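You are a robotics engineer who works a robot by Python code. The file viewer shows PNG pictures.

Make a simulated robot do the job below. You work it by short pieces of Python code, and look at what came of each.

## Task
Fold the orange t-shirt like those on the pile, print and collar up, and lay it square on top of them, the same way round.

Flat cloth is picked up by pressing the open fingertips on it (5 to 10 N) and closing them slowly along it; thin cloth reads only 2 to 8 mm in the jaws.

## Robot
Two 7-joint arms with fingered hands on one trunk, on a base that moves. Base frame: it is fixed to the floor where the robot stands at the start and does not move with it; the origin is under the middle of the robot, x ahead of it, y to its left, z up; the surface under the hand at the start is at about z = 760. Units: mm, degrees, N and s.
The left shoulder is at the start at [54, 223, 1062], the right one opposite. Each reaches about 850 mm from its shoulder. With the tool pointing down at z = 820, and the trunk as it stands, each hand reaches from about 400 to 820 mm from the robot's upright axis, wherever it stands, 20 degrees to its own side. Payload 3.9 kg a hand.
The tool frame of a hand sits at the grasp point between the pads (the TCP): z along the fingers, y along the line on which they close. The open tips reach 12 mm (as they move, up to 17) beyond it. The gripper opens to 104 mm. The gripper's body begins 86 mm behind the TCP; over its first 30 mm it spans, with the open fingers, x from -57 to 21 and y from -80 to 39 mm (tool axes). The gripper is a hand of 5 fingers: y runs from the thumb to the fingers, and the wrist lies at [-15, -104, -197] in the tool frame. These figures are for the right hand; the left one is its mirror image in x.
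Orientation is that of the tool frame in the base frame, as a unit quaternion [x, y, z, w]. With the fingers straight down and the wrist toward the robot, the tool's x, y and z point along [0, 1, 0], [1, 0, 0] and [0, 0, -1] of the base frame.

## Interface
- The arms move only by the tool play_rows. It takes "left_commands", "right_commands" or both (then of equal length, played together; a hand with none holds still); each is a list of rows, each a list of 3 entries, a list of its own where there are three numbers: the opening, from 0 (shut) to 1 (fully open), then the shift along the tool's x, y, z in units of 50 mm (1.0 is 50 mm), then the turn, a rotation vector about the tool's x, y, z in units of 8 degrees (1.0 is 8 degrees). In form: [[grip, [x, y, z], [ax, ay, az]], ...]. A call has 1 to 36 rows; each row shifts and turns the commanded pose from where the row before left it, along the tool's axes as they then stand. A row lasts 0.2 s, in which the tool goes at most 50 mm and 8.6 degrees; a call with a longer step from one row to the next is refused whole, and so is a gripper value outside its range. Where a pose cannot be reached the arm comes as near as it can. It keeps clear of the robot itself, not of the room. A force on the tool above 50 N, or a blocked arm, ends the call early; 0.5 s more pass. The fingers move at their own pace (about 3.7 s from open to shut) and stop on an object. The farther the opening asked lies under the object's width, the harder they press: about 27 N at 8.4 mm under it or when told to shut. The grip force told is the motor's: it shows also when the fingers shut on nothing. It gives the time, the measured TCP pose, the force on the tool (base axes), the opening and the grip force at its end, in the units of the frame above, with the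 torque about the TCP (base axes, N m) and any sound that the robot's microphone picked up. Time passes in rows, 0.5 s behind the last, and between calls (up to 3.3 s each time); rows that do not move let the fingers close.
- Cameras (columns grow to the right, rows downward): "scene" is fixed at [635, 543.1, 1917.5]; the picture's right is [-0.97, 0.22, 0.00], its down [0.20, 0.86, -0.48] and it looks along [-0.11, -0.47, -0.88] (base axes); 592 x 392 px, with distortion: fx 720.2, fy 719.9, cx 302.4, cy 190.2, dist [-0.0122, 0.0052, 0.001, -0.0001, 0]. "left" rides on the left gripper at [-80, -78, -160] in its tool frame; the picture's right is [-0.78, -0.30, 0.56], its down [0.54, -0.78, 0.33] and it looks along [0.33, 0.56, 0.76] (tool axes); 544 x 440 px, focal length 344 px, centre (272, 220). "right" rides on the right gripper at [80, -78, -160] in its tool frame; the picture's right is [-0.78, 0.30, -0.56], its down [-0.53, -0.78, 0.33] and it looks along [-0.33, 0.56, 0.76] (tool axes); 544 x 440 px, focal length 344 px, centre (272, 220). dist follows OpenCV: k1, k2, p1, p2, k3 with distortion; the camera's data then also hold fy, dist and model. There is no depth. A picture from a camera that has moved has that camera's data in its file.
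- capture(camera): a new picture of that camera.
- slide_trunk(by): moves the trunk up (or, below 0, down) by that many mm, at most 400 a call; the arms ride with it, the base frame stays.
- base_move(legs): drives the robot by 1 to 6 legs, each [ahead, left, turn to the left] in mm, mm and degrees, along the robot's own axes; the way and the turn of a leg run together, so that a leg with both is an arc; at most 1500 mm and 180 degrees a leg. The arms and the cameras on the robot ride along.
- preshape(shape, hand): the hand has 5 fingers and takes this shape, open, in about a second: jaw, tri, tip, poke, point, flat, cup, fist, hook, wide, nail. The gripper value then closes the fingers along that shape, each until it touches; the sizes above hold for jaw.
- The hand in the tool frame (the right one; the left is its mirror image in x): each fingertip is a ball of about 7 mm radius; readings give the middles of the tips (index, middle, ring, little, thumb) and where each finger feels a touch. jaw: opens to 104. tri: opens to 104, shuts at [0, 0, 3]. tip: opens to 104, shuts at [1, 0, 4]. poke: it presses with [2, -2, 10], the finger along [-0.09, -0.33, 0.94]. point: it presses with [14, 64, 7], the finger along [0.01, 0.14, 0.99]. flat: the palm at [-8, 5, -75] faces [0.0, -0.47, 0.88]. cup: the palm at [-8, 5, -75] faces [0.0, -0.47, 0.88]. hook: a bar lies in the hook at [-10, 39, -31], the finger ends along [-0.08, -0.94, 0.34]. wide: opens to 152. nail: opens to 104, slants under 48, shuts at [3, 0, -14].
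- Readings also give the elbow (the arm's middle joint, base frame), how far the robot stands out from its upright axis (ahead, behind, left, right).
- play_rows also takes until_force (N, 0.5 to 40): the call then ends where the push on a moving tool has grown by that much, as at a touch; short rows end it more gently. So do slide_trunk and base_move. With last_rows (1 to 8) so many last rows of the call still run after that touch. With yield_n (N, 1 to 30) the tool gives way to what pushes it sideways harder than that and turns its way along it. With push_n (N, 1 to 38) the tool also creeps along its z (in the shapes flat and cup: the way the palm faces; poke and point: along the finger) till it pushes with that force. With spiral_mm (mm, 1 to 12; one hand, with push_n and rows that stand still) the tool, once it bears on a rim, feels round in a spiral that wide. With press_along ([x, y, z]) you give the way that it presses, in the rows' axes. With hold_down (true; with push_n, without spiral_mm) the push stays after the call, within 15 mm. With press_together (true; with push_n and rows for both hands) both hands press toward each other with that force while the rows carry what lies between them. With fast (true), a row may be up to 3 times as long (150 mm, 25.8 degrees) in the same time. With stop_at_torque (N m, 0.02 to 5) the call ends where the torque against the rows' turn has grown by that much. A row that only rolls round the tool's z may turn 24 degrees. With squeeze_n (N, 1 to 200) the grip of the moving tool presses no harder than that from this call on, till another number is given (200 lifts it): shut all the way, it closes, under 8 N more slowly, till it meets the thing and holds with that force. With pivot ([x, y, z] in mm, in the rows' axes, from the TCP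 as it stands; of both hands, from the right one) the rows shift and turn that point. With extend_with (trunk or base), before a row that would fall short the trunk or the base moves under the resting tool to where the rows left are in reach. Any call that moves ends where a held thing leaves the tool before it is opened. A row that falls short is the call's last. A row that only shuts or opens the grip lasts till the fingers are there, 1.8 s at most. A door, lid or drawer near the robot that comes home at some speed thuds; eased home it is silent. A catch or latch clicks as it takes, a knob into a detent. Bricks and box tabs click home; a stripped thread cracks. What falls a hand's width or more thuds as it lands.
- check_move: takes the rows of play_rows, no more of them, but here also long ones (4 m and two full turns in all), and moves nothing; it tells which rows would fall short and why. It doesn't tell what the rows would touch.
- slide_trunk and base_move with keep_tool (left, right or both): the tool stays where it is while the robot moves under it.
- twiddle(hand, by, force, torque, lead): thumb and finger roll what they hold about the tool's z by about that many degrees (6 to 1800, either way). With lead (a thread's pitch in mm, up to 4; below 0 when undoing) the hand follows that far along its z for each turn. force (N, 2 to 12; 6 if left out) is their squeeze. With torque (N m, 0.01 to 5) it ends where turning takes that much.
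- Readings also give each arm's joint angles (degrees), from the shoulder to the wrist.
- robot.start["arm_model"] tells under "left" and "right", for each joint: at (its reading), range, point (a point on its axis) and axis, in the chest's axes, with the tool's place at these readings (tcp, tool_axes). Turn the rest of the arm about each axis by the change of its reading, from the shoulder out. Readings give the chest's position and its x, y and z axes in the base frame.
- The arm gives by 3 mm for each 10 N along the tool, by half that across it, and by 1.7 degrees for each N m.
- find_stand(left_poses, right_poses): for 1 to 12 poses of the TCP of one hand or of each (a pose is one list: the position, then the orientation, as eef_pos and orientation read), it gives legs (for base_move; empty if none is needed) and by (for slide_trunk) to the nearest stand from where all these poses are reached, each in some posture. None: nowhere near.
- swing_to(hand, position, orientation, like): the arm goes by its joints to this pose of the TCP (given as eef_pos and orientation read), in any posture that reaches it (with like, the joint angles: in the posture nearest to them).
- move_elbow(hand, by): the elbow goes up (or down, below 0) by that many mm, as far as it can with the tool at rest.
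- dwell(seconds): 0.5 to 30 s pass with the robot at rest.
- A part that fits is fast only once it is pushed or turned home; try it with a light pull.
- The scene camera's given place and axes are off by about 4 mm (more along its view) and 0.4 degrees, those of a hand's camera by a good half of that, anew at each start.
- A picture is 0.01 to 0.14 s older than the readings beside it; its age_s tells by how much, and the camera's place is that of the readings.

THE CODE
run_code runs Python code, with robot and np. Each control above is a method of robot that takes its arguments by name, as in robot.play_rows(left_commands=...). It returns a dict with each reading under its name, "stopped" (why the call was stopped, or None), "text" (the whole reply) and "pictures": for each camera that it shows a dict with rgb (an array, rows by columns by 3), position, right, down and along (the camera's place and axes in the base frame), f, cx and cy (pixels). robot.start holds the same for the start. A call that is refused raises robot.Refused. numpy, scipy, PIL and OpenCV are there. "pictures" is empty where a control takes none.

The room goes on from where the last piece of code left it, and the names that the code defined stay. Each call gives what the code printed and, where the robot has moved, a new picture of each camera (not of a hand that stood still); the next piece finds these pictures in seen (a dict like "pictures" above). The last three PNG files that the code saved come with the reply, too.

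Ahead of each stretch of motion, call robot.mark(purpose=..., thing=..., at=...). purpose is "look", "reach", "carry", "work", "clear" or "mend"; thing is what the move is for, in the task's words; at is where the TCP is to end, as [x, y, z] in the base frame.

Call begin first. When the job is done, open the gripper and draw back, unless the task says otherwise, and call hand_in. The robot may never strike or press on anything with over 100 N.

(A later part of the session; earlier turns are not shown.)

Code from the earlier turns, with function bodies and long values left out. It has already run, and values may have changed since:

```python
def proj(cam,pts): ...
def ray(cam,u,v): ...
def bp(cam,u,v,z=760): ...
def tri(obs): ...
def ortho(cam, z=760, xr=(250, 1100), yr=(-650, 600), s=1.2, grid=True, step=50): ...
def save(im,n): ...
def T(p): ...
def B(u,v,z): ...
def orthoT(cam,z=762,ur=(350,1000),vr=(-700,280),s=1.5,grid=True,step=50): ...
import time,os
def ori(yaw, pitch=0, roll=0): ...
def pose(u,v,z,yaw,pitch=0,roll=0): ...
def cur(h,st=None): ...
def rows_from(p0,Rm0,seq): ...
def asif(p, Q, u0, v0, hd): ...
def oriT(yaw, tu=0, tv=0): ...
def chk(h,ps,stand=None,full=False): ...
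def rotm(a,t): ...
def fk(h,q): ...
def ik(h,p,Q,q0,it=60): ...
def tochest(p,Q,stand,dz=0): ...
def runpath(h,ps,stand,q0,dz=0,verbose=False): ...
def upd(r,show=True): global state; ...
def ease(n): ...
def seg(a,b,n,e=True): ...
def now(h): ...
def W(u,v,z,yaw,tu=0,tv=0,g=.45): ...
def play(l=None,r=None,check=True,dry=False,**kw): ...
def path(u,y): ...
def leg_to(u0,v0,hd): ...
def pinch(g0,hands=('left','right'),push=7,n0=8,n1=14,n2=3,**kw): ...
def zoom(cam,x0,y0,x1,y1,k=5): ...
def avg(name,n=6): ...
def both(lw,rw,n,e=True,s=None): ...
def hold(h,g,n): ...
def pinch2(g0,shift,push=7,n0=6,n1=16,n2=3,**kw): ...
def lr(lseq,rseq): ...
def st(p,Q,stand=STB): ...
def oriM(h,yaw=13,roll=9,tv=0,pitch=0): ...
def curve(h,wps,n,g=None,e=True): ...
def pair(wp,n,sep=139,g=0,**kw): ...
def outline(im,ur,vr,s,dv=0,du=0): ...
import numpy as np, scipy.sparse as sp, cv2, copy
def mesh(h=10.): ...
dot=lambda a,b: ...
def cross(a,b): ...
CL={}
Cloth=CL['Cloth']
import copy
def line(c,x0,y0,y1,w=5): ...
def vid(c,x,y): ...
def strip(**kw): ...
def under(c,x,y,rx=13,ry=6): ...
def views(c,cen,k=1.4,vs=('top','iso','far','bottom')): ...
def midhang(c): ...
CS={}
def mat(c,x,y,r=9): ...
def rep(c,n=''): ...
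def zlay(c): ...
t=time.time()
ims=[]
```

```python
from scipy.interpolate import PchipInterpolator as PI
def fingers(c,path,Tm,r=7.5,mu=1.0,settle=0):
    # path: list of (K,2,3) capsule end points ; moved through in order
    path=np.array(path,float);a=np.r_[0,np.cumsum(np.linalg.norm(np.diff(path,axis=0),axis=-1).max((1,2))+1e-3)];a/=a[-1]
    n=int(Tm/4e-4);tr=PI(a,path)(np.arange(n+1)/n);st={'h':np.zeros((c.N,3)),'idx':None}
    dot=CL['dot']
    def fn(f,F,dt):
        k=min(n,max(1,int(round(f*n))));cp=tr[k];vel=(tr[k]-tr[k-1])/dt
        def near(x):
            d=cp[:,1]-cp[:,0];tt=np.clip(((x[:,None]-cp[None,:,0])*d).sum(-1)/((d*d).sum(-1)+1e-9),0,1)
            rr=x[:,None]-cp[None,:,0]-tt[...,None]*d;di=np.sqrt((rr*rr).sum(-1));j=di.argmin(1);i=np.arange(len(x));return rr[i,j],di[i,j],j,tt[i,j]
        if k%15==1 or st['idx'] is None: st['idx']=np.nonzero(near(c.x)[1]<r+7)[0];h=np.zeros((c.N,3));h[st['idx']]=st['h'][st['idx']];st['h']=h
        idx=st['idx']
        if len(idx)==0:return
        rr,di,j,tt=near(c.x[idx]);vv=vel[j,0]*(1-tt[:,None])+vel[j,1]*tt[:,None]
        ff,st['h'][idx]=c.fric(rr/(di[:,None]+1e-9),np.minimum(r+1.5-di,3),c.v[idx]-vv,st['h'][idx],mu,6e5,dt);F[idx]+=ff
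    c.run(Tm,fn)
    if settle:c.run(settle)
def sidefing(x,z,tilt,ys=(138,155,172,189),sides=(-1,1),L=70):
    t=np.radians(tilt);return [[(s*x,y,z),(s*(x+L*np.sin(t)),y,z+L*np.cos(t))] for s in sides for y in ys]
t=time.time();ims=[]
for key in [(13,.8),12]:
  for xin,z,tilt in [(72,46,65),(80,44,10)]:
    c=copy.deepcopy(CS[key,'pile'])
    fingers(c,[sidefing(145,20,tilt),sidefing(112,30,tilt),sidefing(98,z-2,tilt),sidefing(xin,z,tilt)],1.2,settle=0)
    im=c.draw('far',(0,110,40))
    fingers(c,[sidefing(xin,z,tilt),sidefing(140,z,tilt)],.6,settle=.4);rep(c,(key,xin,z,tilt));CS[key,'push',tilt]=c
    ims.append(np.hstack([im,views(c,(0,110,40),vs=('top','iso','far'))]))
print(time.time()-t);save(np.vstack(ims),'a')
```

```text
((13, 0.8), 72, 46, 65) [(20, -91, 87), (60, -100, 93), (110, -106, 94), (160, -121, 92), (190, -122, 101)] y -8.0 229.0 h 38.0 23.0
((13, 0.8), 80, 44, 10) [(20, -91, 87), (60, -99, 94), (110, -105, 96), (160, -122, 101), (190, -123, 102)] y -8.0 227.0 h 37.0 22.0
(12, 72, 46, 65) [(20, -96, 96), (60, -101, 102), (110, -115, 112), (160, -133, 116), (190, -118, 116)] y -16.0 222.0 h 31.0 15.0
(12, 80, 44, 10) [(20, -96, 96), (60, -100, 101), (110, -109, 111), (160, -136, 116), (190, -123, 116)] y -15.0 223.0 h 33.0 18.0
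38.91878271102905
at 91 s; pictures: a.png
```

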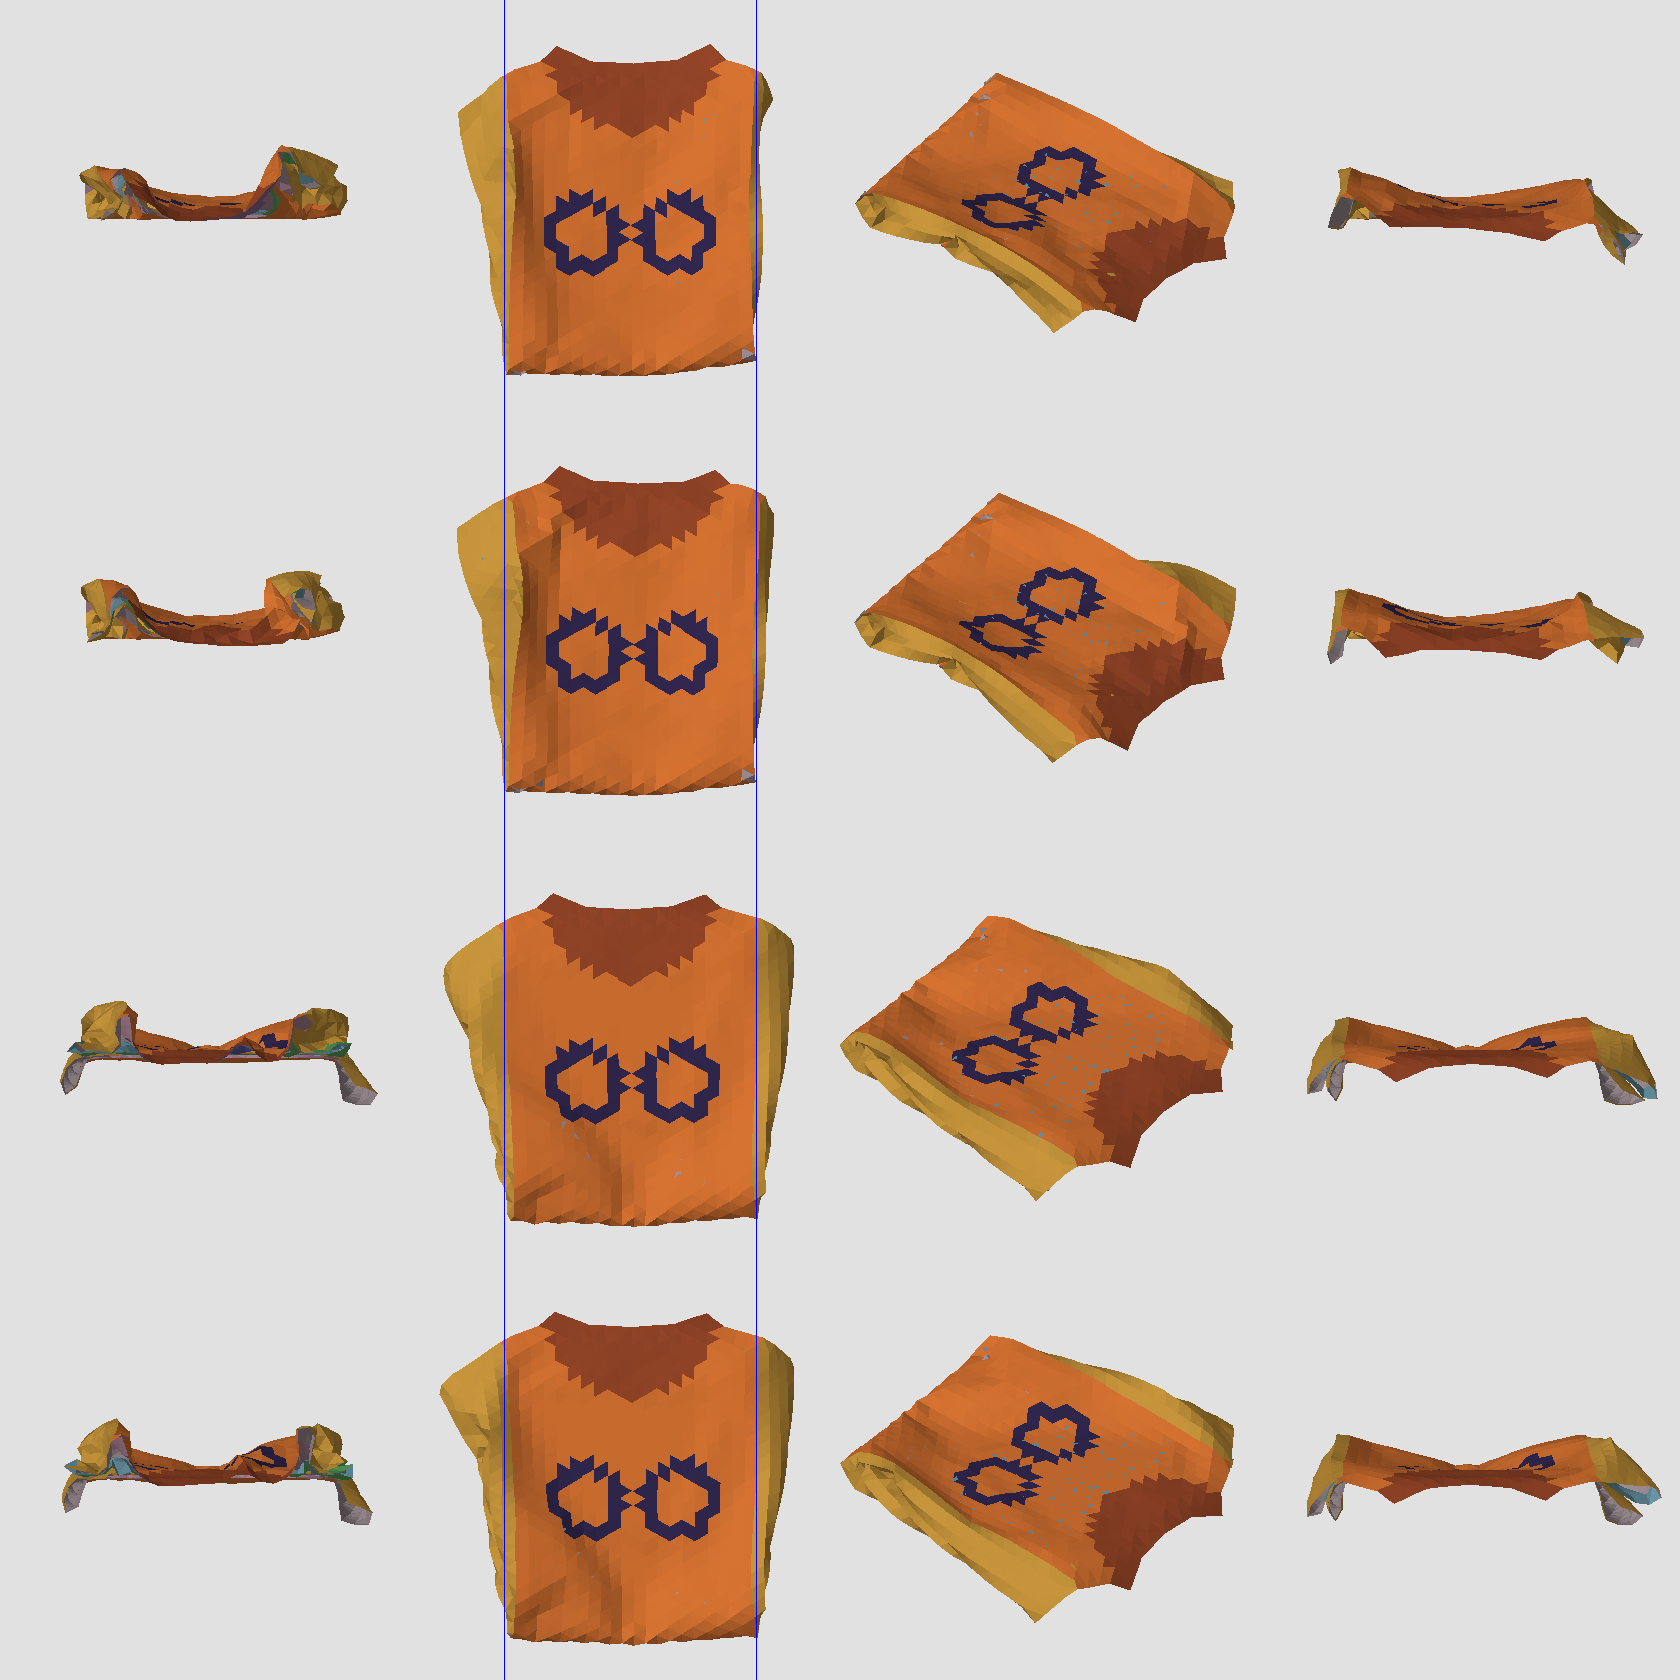

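```python
def flipx(c):
    c=copy.deepcopy(c);c.x[:,0]*=-1;c.x[:,2]=c.x[:,2].max()+1.4-c.x[:,2];c.v[:]=0;c.C=None;c.hist[:]=0;c.gh[:]=0;c.run(.5);return c
t=time.time();ims=[]
for key in [(13,.8),12]:
    c=flipx(CS[key]);CS[key,'fd']=copy.deepcopy(c)
    g=[under(c,-68,22),under(c,68,22)]
    c.move(g,[[(0,15,40,-20),(0,110,130,-60),(0,195,170,-90),(0,290,120,-130),(0,378,22,-170)]]*2,2.2,.1);c.release(.3)
    c.x[:,1]-=c.x[:,1].min();CS[key,'fdp']=copy.deepcopy(c);print(key,c.widths([20,60,110,160,190]),c.x[:,1].max(),c.x[:,2].max())
    im=c.draw('top',(0,110,0))
    # end flip (collar end pinched)
    d=copy.deepcopy(c);g=[under(d,-68,182),under(d,68,182)]
    d.move(g,[[(0,-15,40,20),(0,-110,130,60),(0,-180,240,90)]]*2,1.3,.4);h=d.draw('far',(0,0,140))
    d.box=(np.array([0,-105,0.]),np.array([90,103,33.]))
    d.move(g,[[(0,-30,-45,15),(0,-110,-120,45),(0,-190,-192,80)]]*2,1.5,.1);d.release(.3)
    d.x[:,:2]*=-1;d.x[:,1]-=d.x[:,1].min();rep(d,'end');ims.append(np.hstack([im,h,views(d,(0,110,40),vs=('top','far'))]))
    # side flip
    d=copy.deepcopy(c);g=[under(d,-68,28,6,13),under(d,-68,180,6,13)]
    d.move(g,[[(15,0,40,0,20),(90,0,115,0,60),(150,0,215,0,90)]]*2,1.3,.4);h=d.draw('far',(80,0,140))
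    d.box=(np.array([175,103,0.]),np.array([90,103,33.]))
    d.move(g,[[(25,0,-40,0,15),(90,0,-100,0,45),(165,0,-165,0,80)]]*2,1.5,.1);d.release(.3)
    d.x[:,0]-=d.x[vid(d,0,300),0];rep(d,'side');ims.append(np.hstack([h,views(d,(0,110,40),vs=('top','far','iso'))]))
print(time.time()-t);save(np.vstack(ims),'a')
```

```text
(13, 0.8) [(20, -89, 89), (60, -90, 89), (110, -90, 90), (160, -90, 90), (190, -90, 90)] 229.1313317085032 30.240012720690988
end [(20, -88, 91), (60, -88, 91), (110, -87, 92), (160, -87, 92), (190, -86, 94)] y 0.0 222.0 h 42.0 23.0
side [(20, -104, 91), (60, -120, 91), (110, -129, 90), (160, -142, 90), (190, -115, 90)] y -3.0 225.0 h 29.0 18.0
12 [(20, -93, 89), (60, -92, 90), (110, -93, 90), (160, -92, 90), (190, -91, 89)] 228.5056393088647 32.42047211364306
end [(20, -90, 99), (60, -90, 99), (110, -91, 94), (160, -90, 95), (190, -91, 95)] y 0.0 217.0 h 54.0 30.0
side [(20, -88, 97), (60, -125, 97), (110, -140, 97), (160, -150, 97), (190, -131, 97)] y -1.0 229.0 h 28.0 16.0
88.737966299057
at 91 s; pictures: a.png
```

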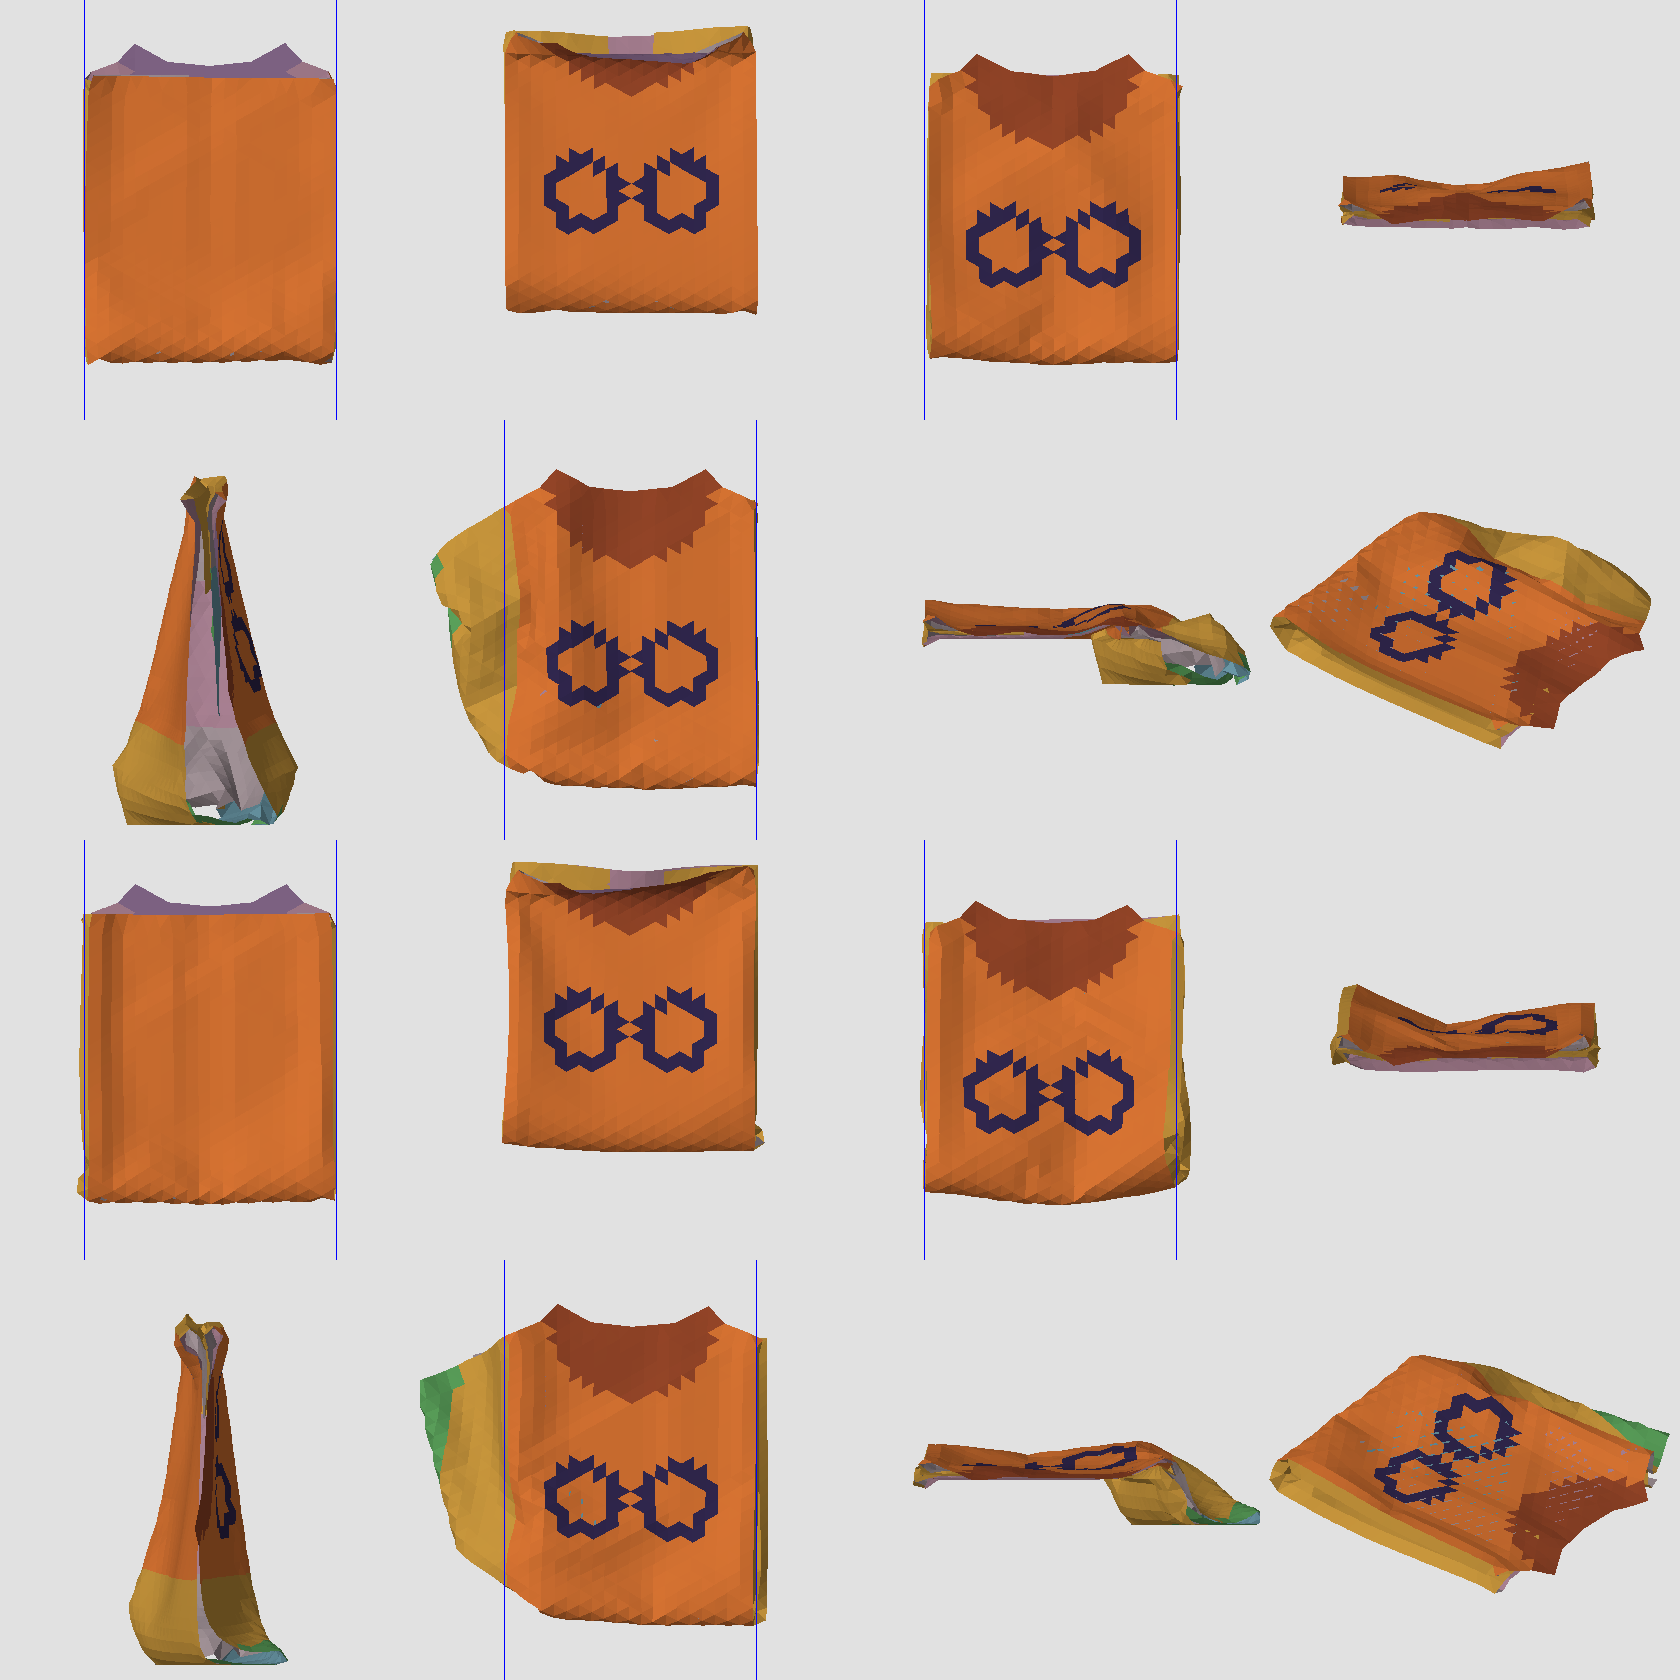

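```python
def totable(key):
    # lift again with the present grasp and lay on the table
    c,g=copy.deepcopy(CS[key,'held'])
    c.move(g,[[(0,60,80),(0,150,190),(0,185,225)]]*2,1.2,.3);c.box=None
    c.move(g,[[(0,0,-35),(0,-9,-62),(0,-45,-80),(0,-125,-135),(0,-190,-213),(0,-228,-260)]]*2,1.8,.1);c.release(.3)
    c.x[:,1]-=c.x[:,1].min();return c
t=time.time();ims=[]
for key in [(13,.8),12]:
    c=totable(key);CS[key,'tab']=copy.deepcopy(c);print(c.widths([20,60,110,160,190]),c.x[:,1].max());row=[c.draw('top',(0,110,0),k=1.)]
    for how in ('neck','corner'):
        d=copy.deepcopy(c)
        g=[mat(d,-58,430),mat(d,58,430)] if how=='neck' else [mat(d,-118,400,16),mat(d,118,400,16)]
        d.move(g,[[(0,-25,50,20),(0,-110,140,60),(0,-200,195,90),(0,-310,120,130),(0,-420 if how=='neck' else -380,10,170)]]*2,2.4,.1);d.release(.4)
        CS[key,how]=d;row+=[d.draw('top',(0,0,0),k=.85)]
        if how=='neck':row+=[d.draw('iso',(0,0,0),k=.85)]
    ims.append(np.hstack(row))
print(time.time()-t);save(np.vstack(ims),'a')
```

```text
[(20, -90, 89), (60, -100, 93), (110, -107, 103), (160, -122, 118), (190, -125, 121)] 232.44557243452618
[(20, -90, 90), (60, -104, 98), (110, -120, 106), (160, -130, 113), (190, -133, 122)] 235.4555601427863
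72.71800065040588
at 91 s; pictures: a.png
```

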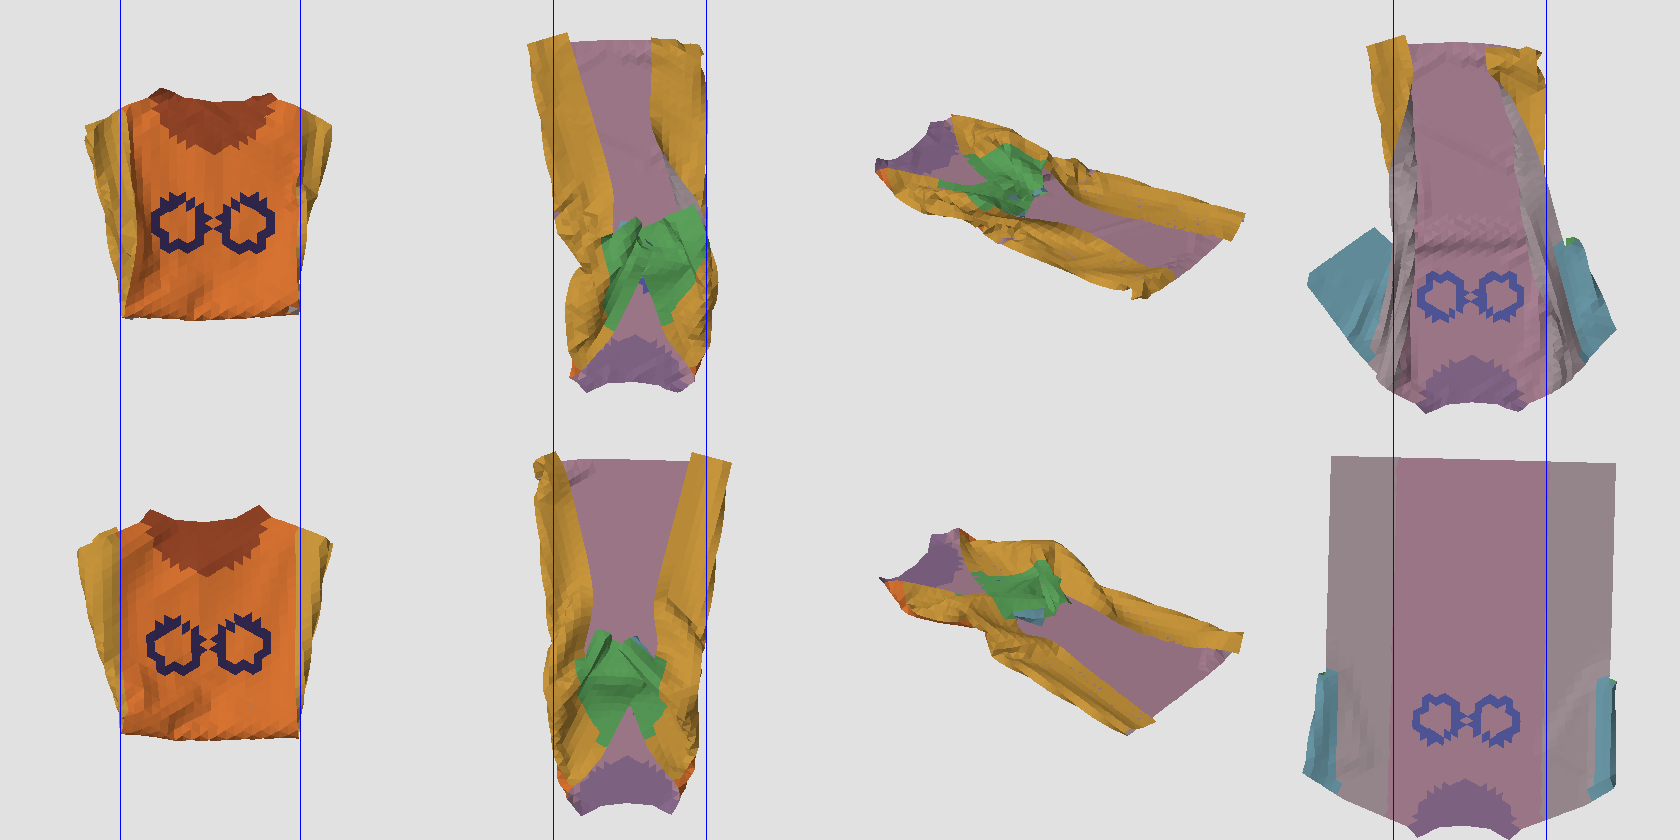

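```python
t=time.time();ims=[]
for key in [(13,.8),12]:
    c,g=copy.deepcopy(CS[key,'held'])
    c.move(g,[[(0,60,80),(0,150,190),(0,185,225)]]*2,1.2,.3);c.box=None;CS[key,'hang2']=(copy.deepcopy(c),g)
    p=c.x[g[0]].mean(0);print(p,c.x[:,2].min(),[(n,(c.x[vid(c,*q)]-p).round()) for n,q in dict(hemL=(-90,0),hemC=(0,0),hemR=(90,0),neck=(54,446),shL=(-115,410),shR=(115,410)).items()])
    dz=-c.x[:,2].min()
    # collar end touches first and is bent away, then the hands go away and down
    c.move(g,[[(0,-30,dz-5),(0,-45,dz-25),(0,-20,dz-55),(0,60,dz-125),(0,150,-p[2]+22)]]*2,2.2,.1);c.release(.3)
    c.x[:,1]-=c.x[:,1].min();CS[key,'q1']=copy.deepcopy(c)
    row=[c.draw('top',(0,110,0),k=1.),c.draw('side',(0,110,0))]
    g=[under(c,-68,c.x[vid(c,-70,22),1]),under(c,68,c.x[vid(c,70,22),1])];g=[k[c.P[k,1]<60] for k in g]
    c.move(g,[[(0,15,40),(0,120,150),(0,170,300),(0,170,470)]]*2,2,.5);row.append(c.draw('near',(0,190,260),k=.8))
    c.move(g,[[(0,30,-55),(0,90,-100),(0,250,-260),(0,440,-462)]]*2,2.4,.1);c.release(.4);c.x[:,1]-=c.x[:,1].min()
    CS[key,'q2']=c;row.append(c.draw('top',(0,220,0),k=.8));ims.append(np.hstack(row))
print(time.time()-t);save(np.vstack(ims),'a')
```

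```text
[-67.57556936 185.35232467 272.54774771] 51.352747178936454 [('hemL', array([ -18.,  -11., -202.])), ('hemC', array([  61.,    6., -206.])), ('hemR', array([ 143.,   -7., -209.])), ('neck', array([ 125.,   53., -221.])), ('shL', array([ -32.,   49., -192.])), ('shR', array([ 178.,   38., -189.]))]
[-71.42451553 187.42500558 272.06100817] 52.029167377772644 [('hemL', array([ -11.,  -19., -205.])), ('hemC', array([  74.,    2., -204.])), ('hemR', array([ 160.,  -18., -204.])), ('neck', array([ 125.,   54., -219.])), ('shL', array([ -42.,   46., -188.])), ('shR', array([ 182.,   44., -187.]))]
53.73910593986511
at 91 s; pictures: a.png
```

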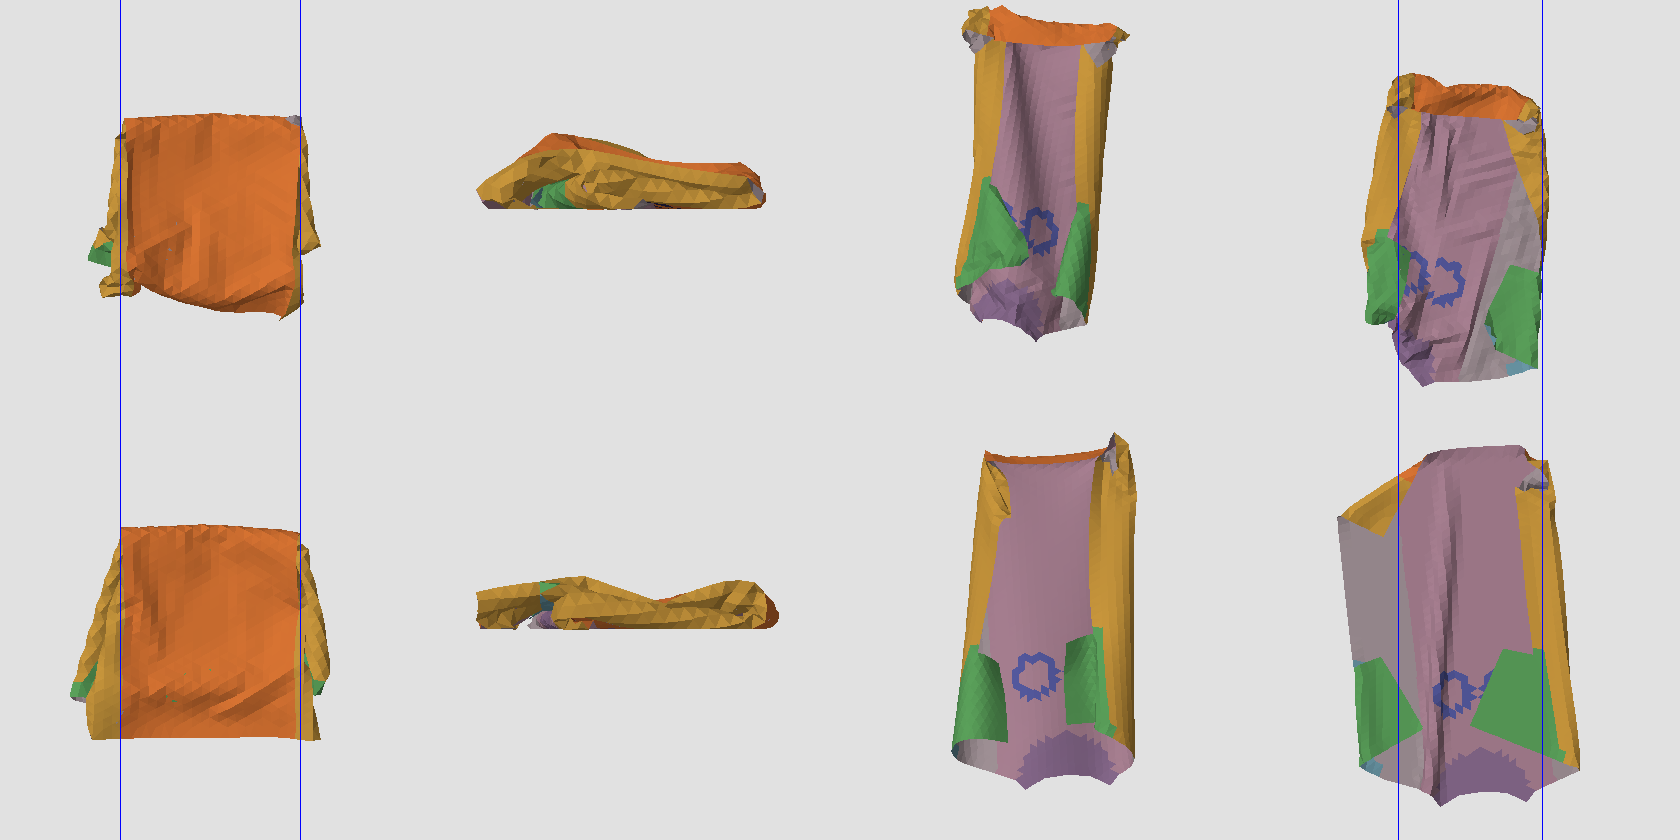

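```python
def corners(c):
    g=[]
    for s in(-1,1):
        m=(c.P[:,1]>340)&(s*c.P[:,0]>80)&(c.x[:,1]>165);i=np.nonzero(m)[0];j=i[np.argmax(s*c.x[i,0]+.5*c.x[i,1])]
        p=c.x[j]+[-s*8,-14,0];g.append(np.nonzero(m&(np.hypot(*(c.x[:,:2]-p[:2]).T)<12))[0])
    return g
t=time.time();ims=[]
for key in [(13,.8),12]:
  for name,yaw in (('plain',0),('yaw',70)):
    d=copy.deepcopy(CS[key,'tab']);g=corners(d);print([d.P[k].mean(0).round() for k in g],[d.x[k].mean(0).round() for k in g])
    e=[(abs(d.P[k,0].mean())-10-abs(d.x[k,0].mean())) for k in g]
    d.move(g,[[(0,-20,50,10),(s*e[i],-90,170,50),(s*e[i],-60,320,80),(s*e[i],0,450,90,0,0)] for i,s in enumerate((-1,1))],2,.1)
    if yaw:d.move(g,[[(0,0,0,0,0,-s*yaw)] for s in(-1,1)],.5,.1)
    d.run(.4);row=[d.draw('far',(0,190,250),k=.8),d.draw('bottom',(0,190,250),k=1)]
    d.move(g,[[(0,-30,-65),(0,-90,-105,10),(0,-250,-270,30),(0,-430,-445,60)]]*2,2.4,.1);d.release(.5);d.x[:,1]-=d.x[:,1].min()
    CS[key,'r',name]=d;row+=[d.draw('top',(0,220,0),k=.8),d.draw('iso',(0,220,0),k=.8)];ims.append(np.hstack(row))
print(time.time()-t);save(np.vstack(ims),'a')
```

```text
[array([-140.,  388.]), array([124., 396.])] [array([-115.,  173.,   18.]), array([112., 182.,   7.])]
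[array([-140.,  388.]), array([124., 396.])] [array([-115.,  173.,   18.]), array([112., 182.,   7.])]
[array([-136.,  388.]), array([126., 390.])] [array([-125.,  175.,   13.]), array([109., 184.,  16.])]
[array([-136.,  388.]), array([126., 390.])] [array([-125.,  175.,   13.]), array([109., 184.,  16.])]
64.58448195457458
at 91 s; pictures: a.png
```

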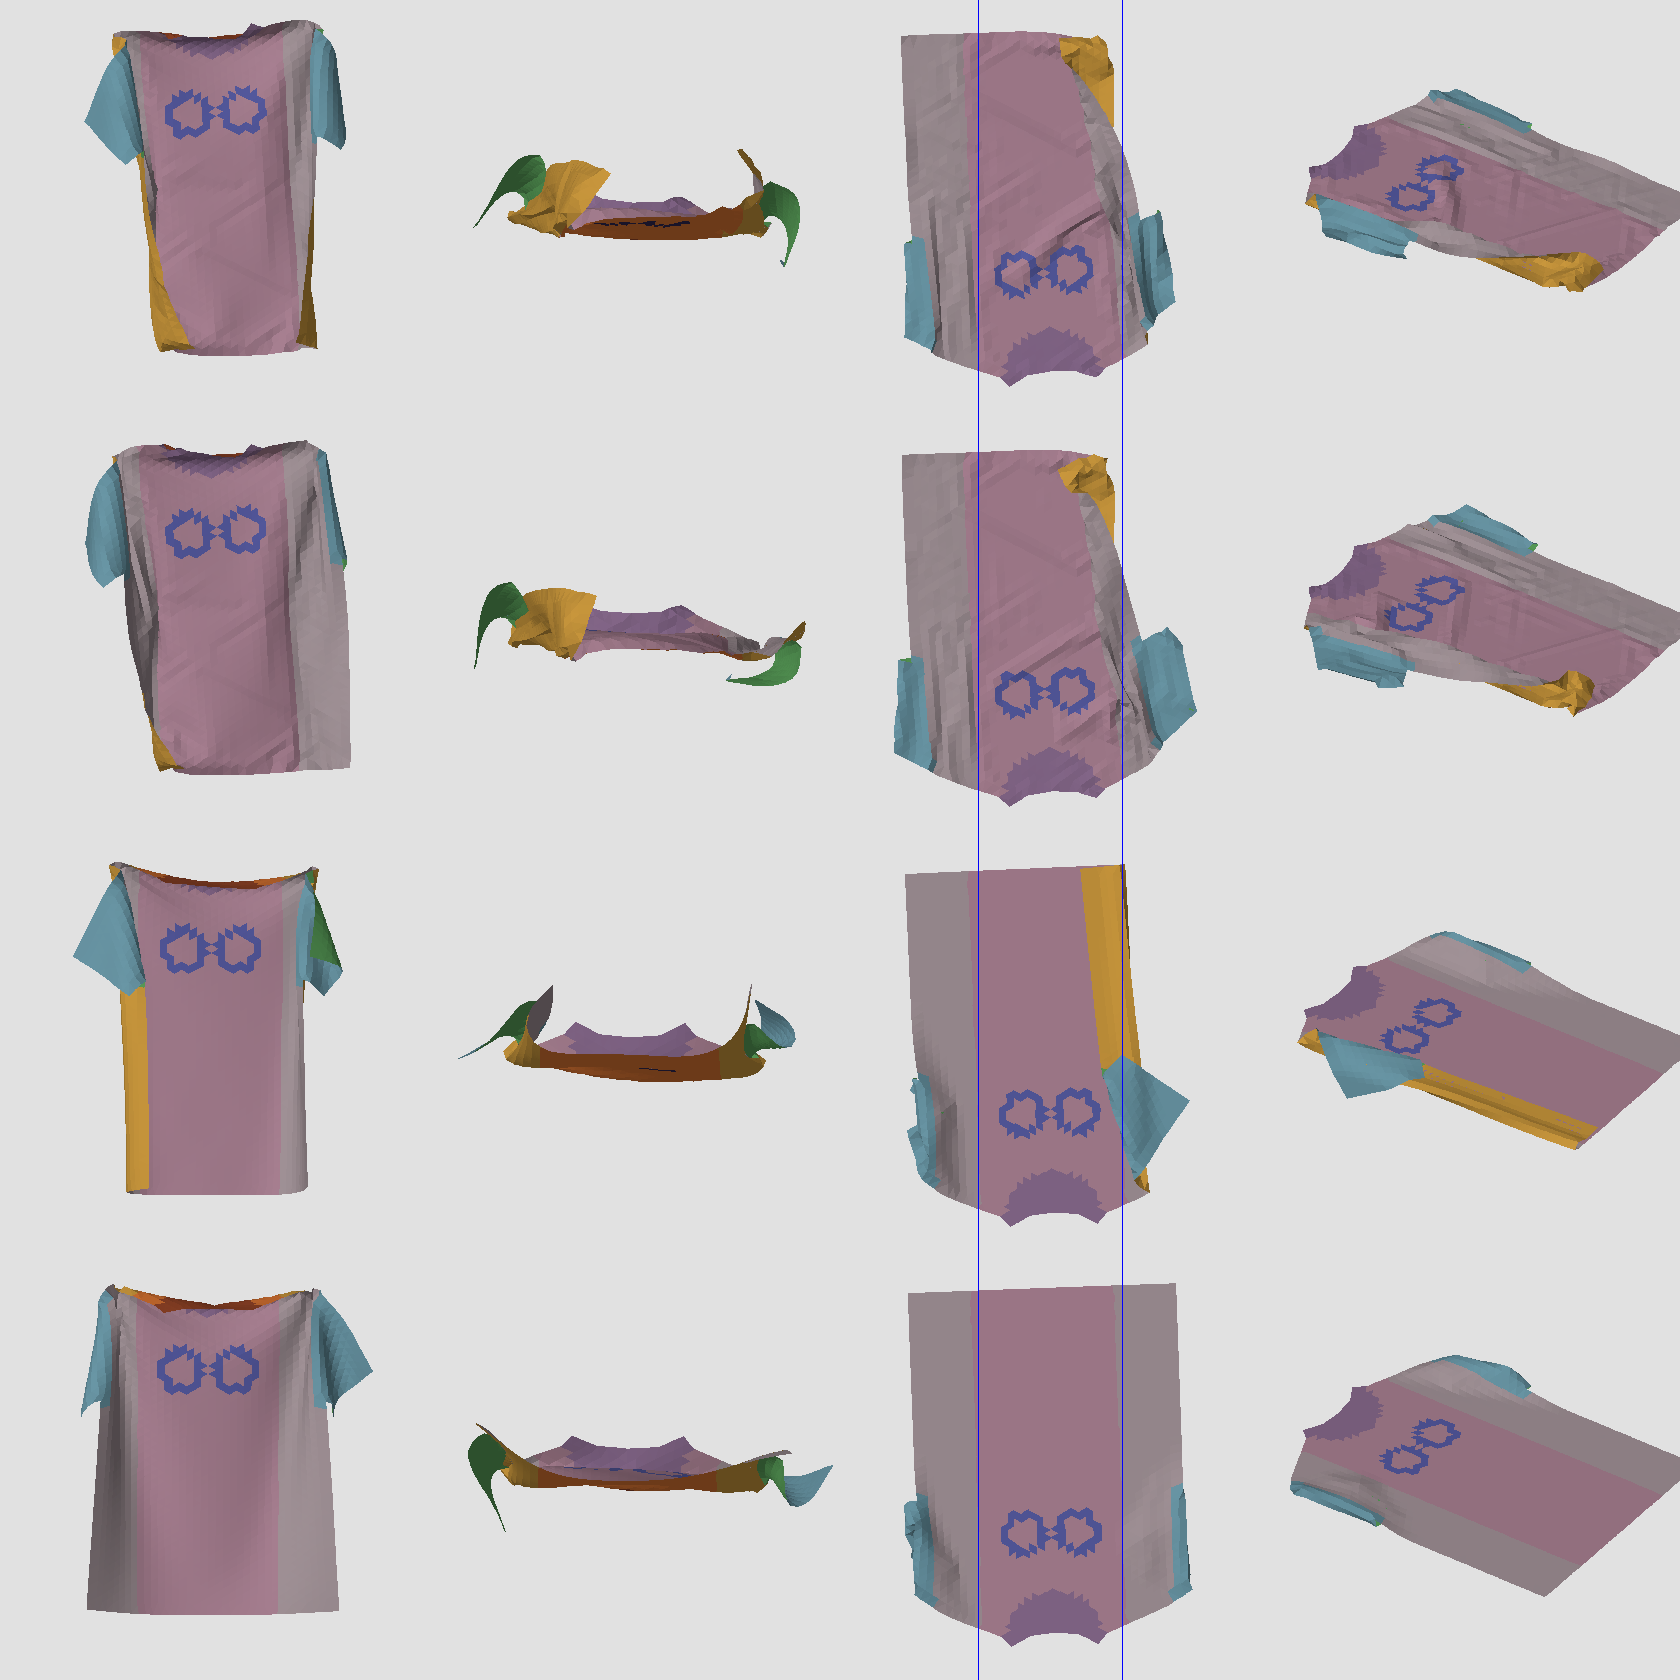

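```python
def finish(c,show):
    # c: face-down strip, collar at low y
    c=copy.deepcopy(c);ys=c.x[vid(c,0,430),1]
    g=[]
    for s in(-1,1):
        m=(c.P[:,1]<40)&(s*c.P[:,0]>30);e=(s*c.x[m,0]).max();y=c.x[m,1].max()
        g.append(np.nonzero(m&(np.abs(s*c.x[:,0]-(e-22))<13)&(np.abs(c.x[:,1]-(y-14))<9))[0])
    p=[c.x[k].mean(0) for k in g];L=p[0][1]-(ys+22)
    c.move(g,[[(0,-15,40,20),(0,-.29*L,130,60),(.5*(s*68-p[i][0]),-.52*L,170,90),(s*68-p[i][0],-.77*L,120,130),(s*68-p[i][0],ys+22-p[i][1],26-p[i][2],170)] for i,s in enumerate((-1,1))],2.2,.1);c.release(.3)
    show.append(c.draw('top',(0,ys+100,0),k=1.2))
    g=[under(c,s*64,ys+28,13,9) for s in(-1,1)]
    c.move(g,[[(0,15,40,-20),(0,110,130,-60),(0,180,240,-90)]]*2,1.3,.3)
    c.box=(np.array([0,ys+28+180+103-12,0.]),np.array([90,103,33.]))
    c.move(g,[[(0,30,-45,-15),(0,110,-120,-45),(0,185,-195,-80)]]*2,1.5,.1);c.release(.3)
    c.x[:,1]-=c.x[:,1].min();c.box=None;rep(c,'final');show.append(views(c,(0,110,40),vs=('top','far')));return c
t=time.time();ims=[]
for key in [(13,.8),12]:
    row=[CS[key,'neck'].draw('top',(0,0,0),k=.85)];finish(CS[key,'neck'],row);ims.append(np.hstack(row))
    d=copy.deepcopy(CS[key,'tab']);g=corners(d);p=[d.x[k].mean(0) for k in g]
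    d.move(g,[[(-s*8,-15,45,15),(-s*25,-90,130,55,0,s*20),(s*72-p[i][0],-180,175,90,0,s*40),(s*68-p[i][0],-280,110,130,0,s*30),(s*66-p[i][0],-365,18-p[i][2],170)] for i,s in enumerate((-1,1))],2.4,.1);d.release(.4)
    CS[key,'lite']=d;row=[d.draw('top',(0,0,0),k=.85)];finish(d,row);ims.append(np.hstack(row))
print(time.time()-t);save(np.vstack(ims),'a')
```

```text
final [(20, -84, 99), (60, -93, 105), (110, -107, 104), (160, -107, 94), (190, -63, 85)] y 0.0 216.0 h 48.0 31.0
final [(20, -92, 94), (60, -92, 99), (110, -92, 102), (160, -93, 100), (190, -86, 101)] y 0.0 222.0 h 51.0 28.0
final [(20, -132, 90), (60, -125, 95), (110, -111, 94), (160, -106, 99), (190, -94, 91)] y 0.0 229.0 h 48.0 26.0
final [(20, -90, 123), (60, -101, 121), (110, -109, 116), (160, -115, 99), (190, -118, 99)] y 0.0 209.0 h 49.0 28.0
89.61753225326538
at 91 s; pictures: a.png
```

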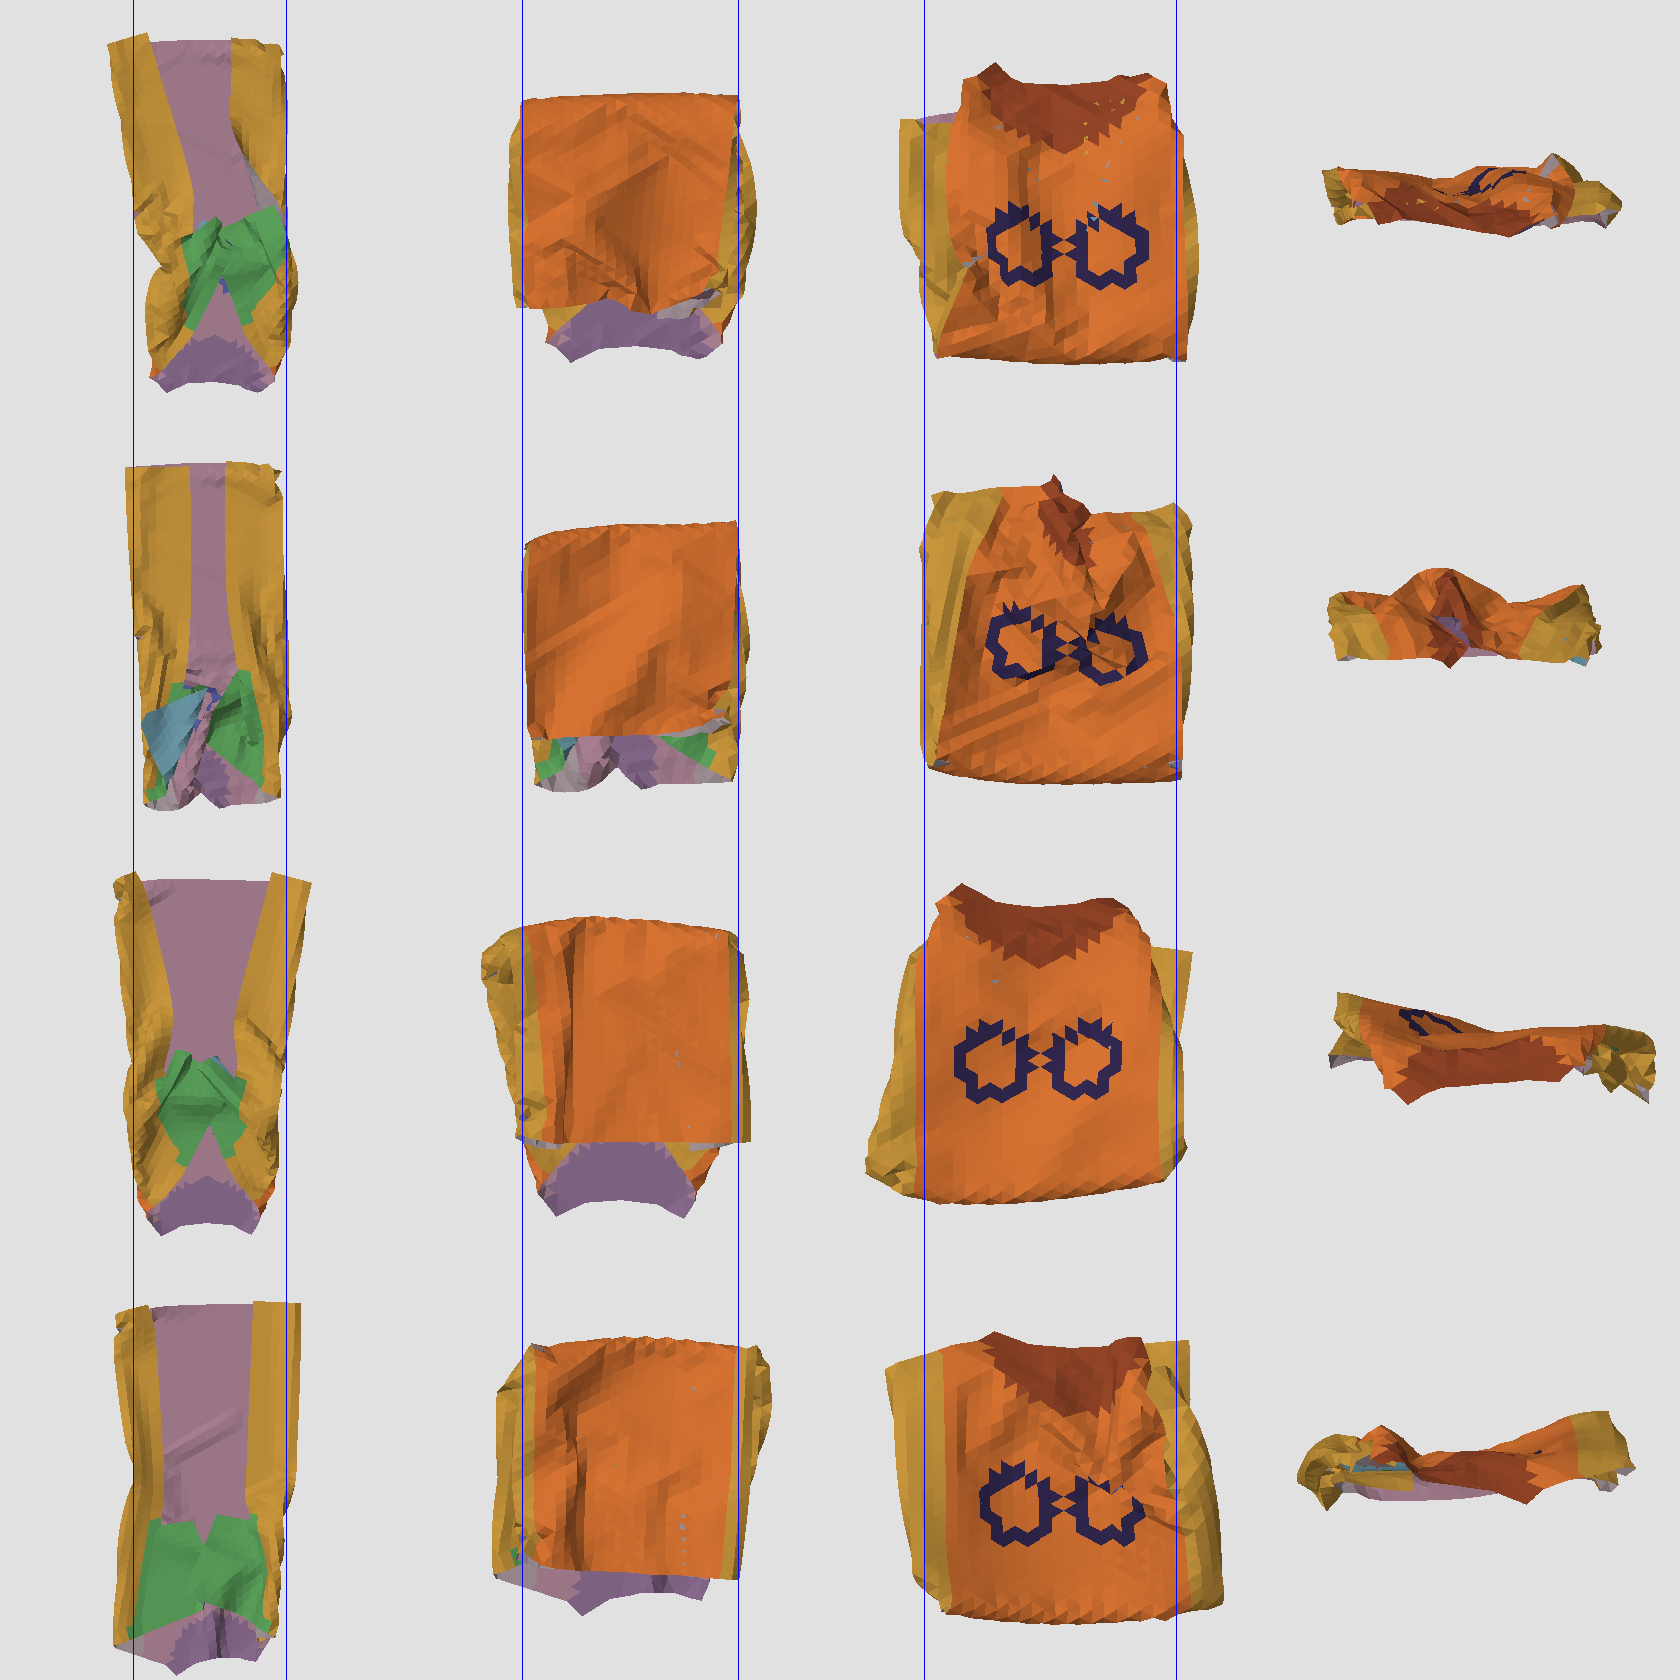

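```python
def relay(key,nar=0,yaw=0,roll=0,sway=0):
    c,g=copy.deepcopy(CS[key,'hang2']);c.box=(np.array([0,103,0.]),np.array([90,103,33.]))
    c.move(g,[[(-s*nar,30,0,0,s*roll,s*yaw)] for s in(-1,1)],.5,.4)
    h=c.draw('bottom',(0,210,170))
    c.move(g,[[(0,-9,-28),(sway,-45,-46),(-sway,-125,-100),(s*nar*.5,-185,-175,0,-s*roll*.5,-s*yaw*.5),(s*nar,-215,-225,0,-s*roll,-s*yaw)] for s in(-1,1)],1.9,.1);c.release(.3)
    rep(c,(key,nar,yaw,roll,sway));return np.hstack([h,c.draw('top',(0,110,40))])
t=time.time();ims=[relay((13,.8),*a) for a in [(0,0,0,0),(30,0,0,0),(0,35,0,0),(0,-35,0,0),(0,0,30,0),(20,-30,25,0),(0,0,0,25),(0,0,-25,0)]]
print(time.time()-t);save(np.vstack([np.hstack(ims[i:i+2]) for i in range(0,8,2)]),'a')
```

```text
((13, 0.8), 0, 0, 0, 0) [(20, -91, 88), (60, -100, 93), (110, -106, 100), (160, -118, 102), (190, -112, 101)] y -10.0 225.0 h 35.0 19.0
((13, 0.8), 30, 0, 0, 0) [(20, -98, 83), (60, -102, 90), (110, -107, 94), (160, -119, 103), (190, -120, 104)] y -9.0 224.0 h 34.0 20.0
((13, 0.8), 0, 35, 0, 0) [(20, -95, 86), (60, -100, 88), (110, -110, 102), (160, -123, 104), (190, -117, 104)] y -10.0 225.0 h 42.0 21.0
((13, 0.8), 0, -35, 0, 0) [(20, -93, 86), (60, -100, 92), (110, -108, 99), (160, -121, 108), (190, -122, 111)] y -10.0 226.0 h 40.0 21.0
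((13, 0.8), 0, 0, 30, 0) [(20, -92, 87), (60, -98, 93), (110, -104, 98), (160, -117, 106), (190, -113, 108)] y -12.0 225.0 h 35.0 18.0
((13, 0.8), 20, -30, 25, 0) [(20, -87, 89), (60, -87, 93), (110, -90, 98), (160, -105, 105), (190, -103, 103)] y -10.0 222.0 h 35.0 30.0
((13, 0.8), 0, 0, 0, 25) [(20, -97, 83), (60, -107, 90), (110, -119, 94), (160, -129, 103), (190, -120, 104)] y -8.0 226.0 h 36.0 21.0
((13, 0.8), 0, 0, -25, 0) [(20, -97, 88), (60, -101, 92), (110, -115, 104), (160, -131, 110), (190, -116, 110)] y -13.0 226.0 h 34.0 18.0
94.91859173774719
at 91 s; pictures: a.png
```

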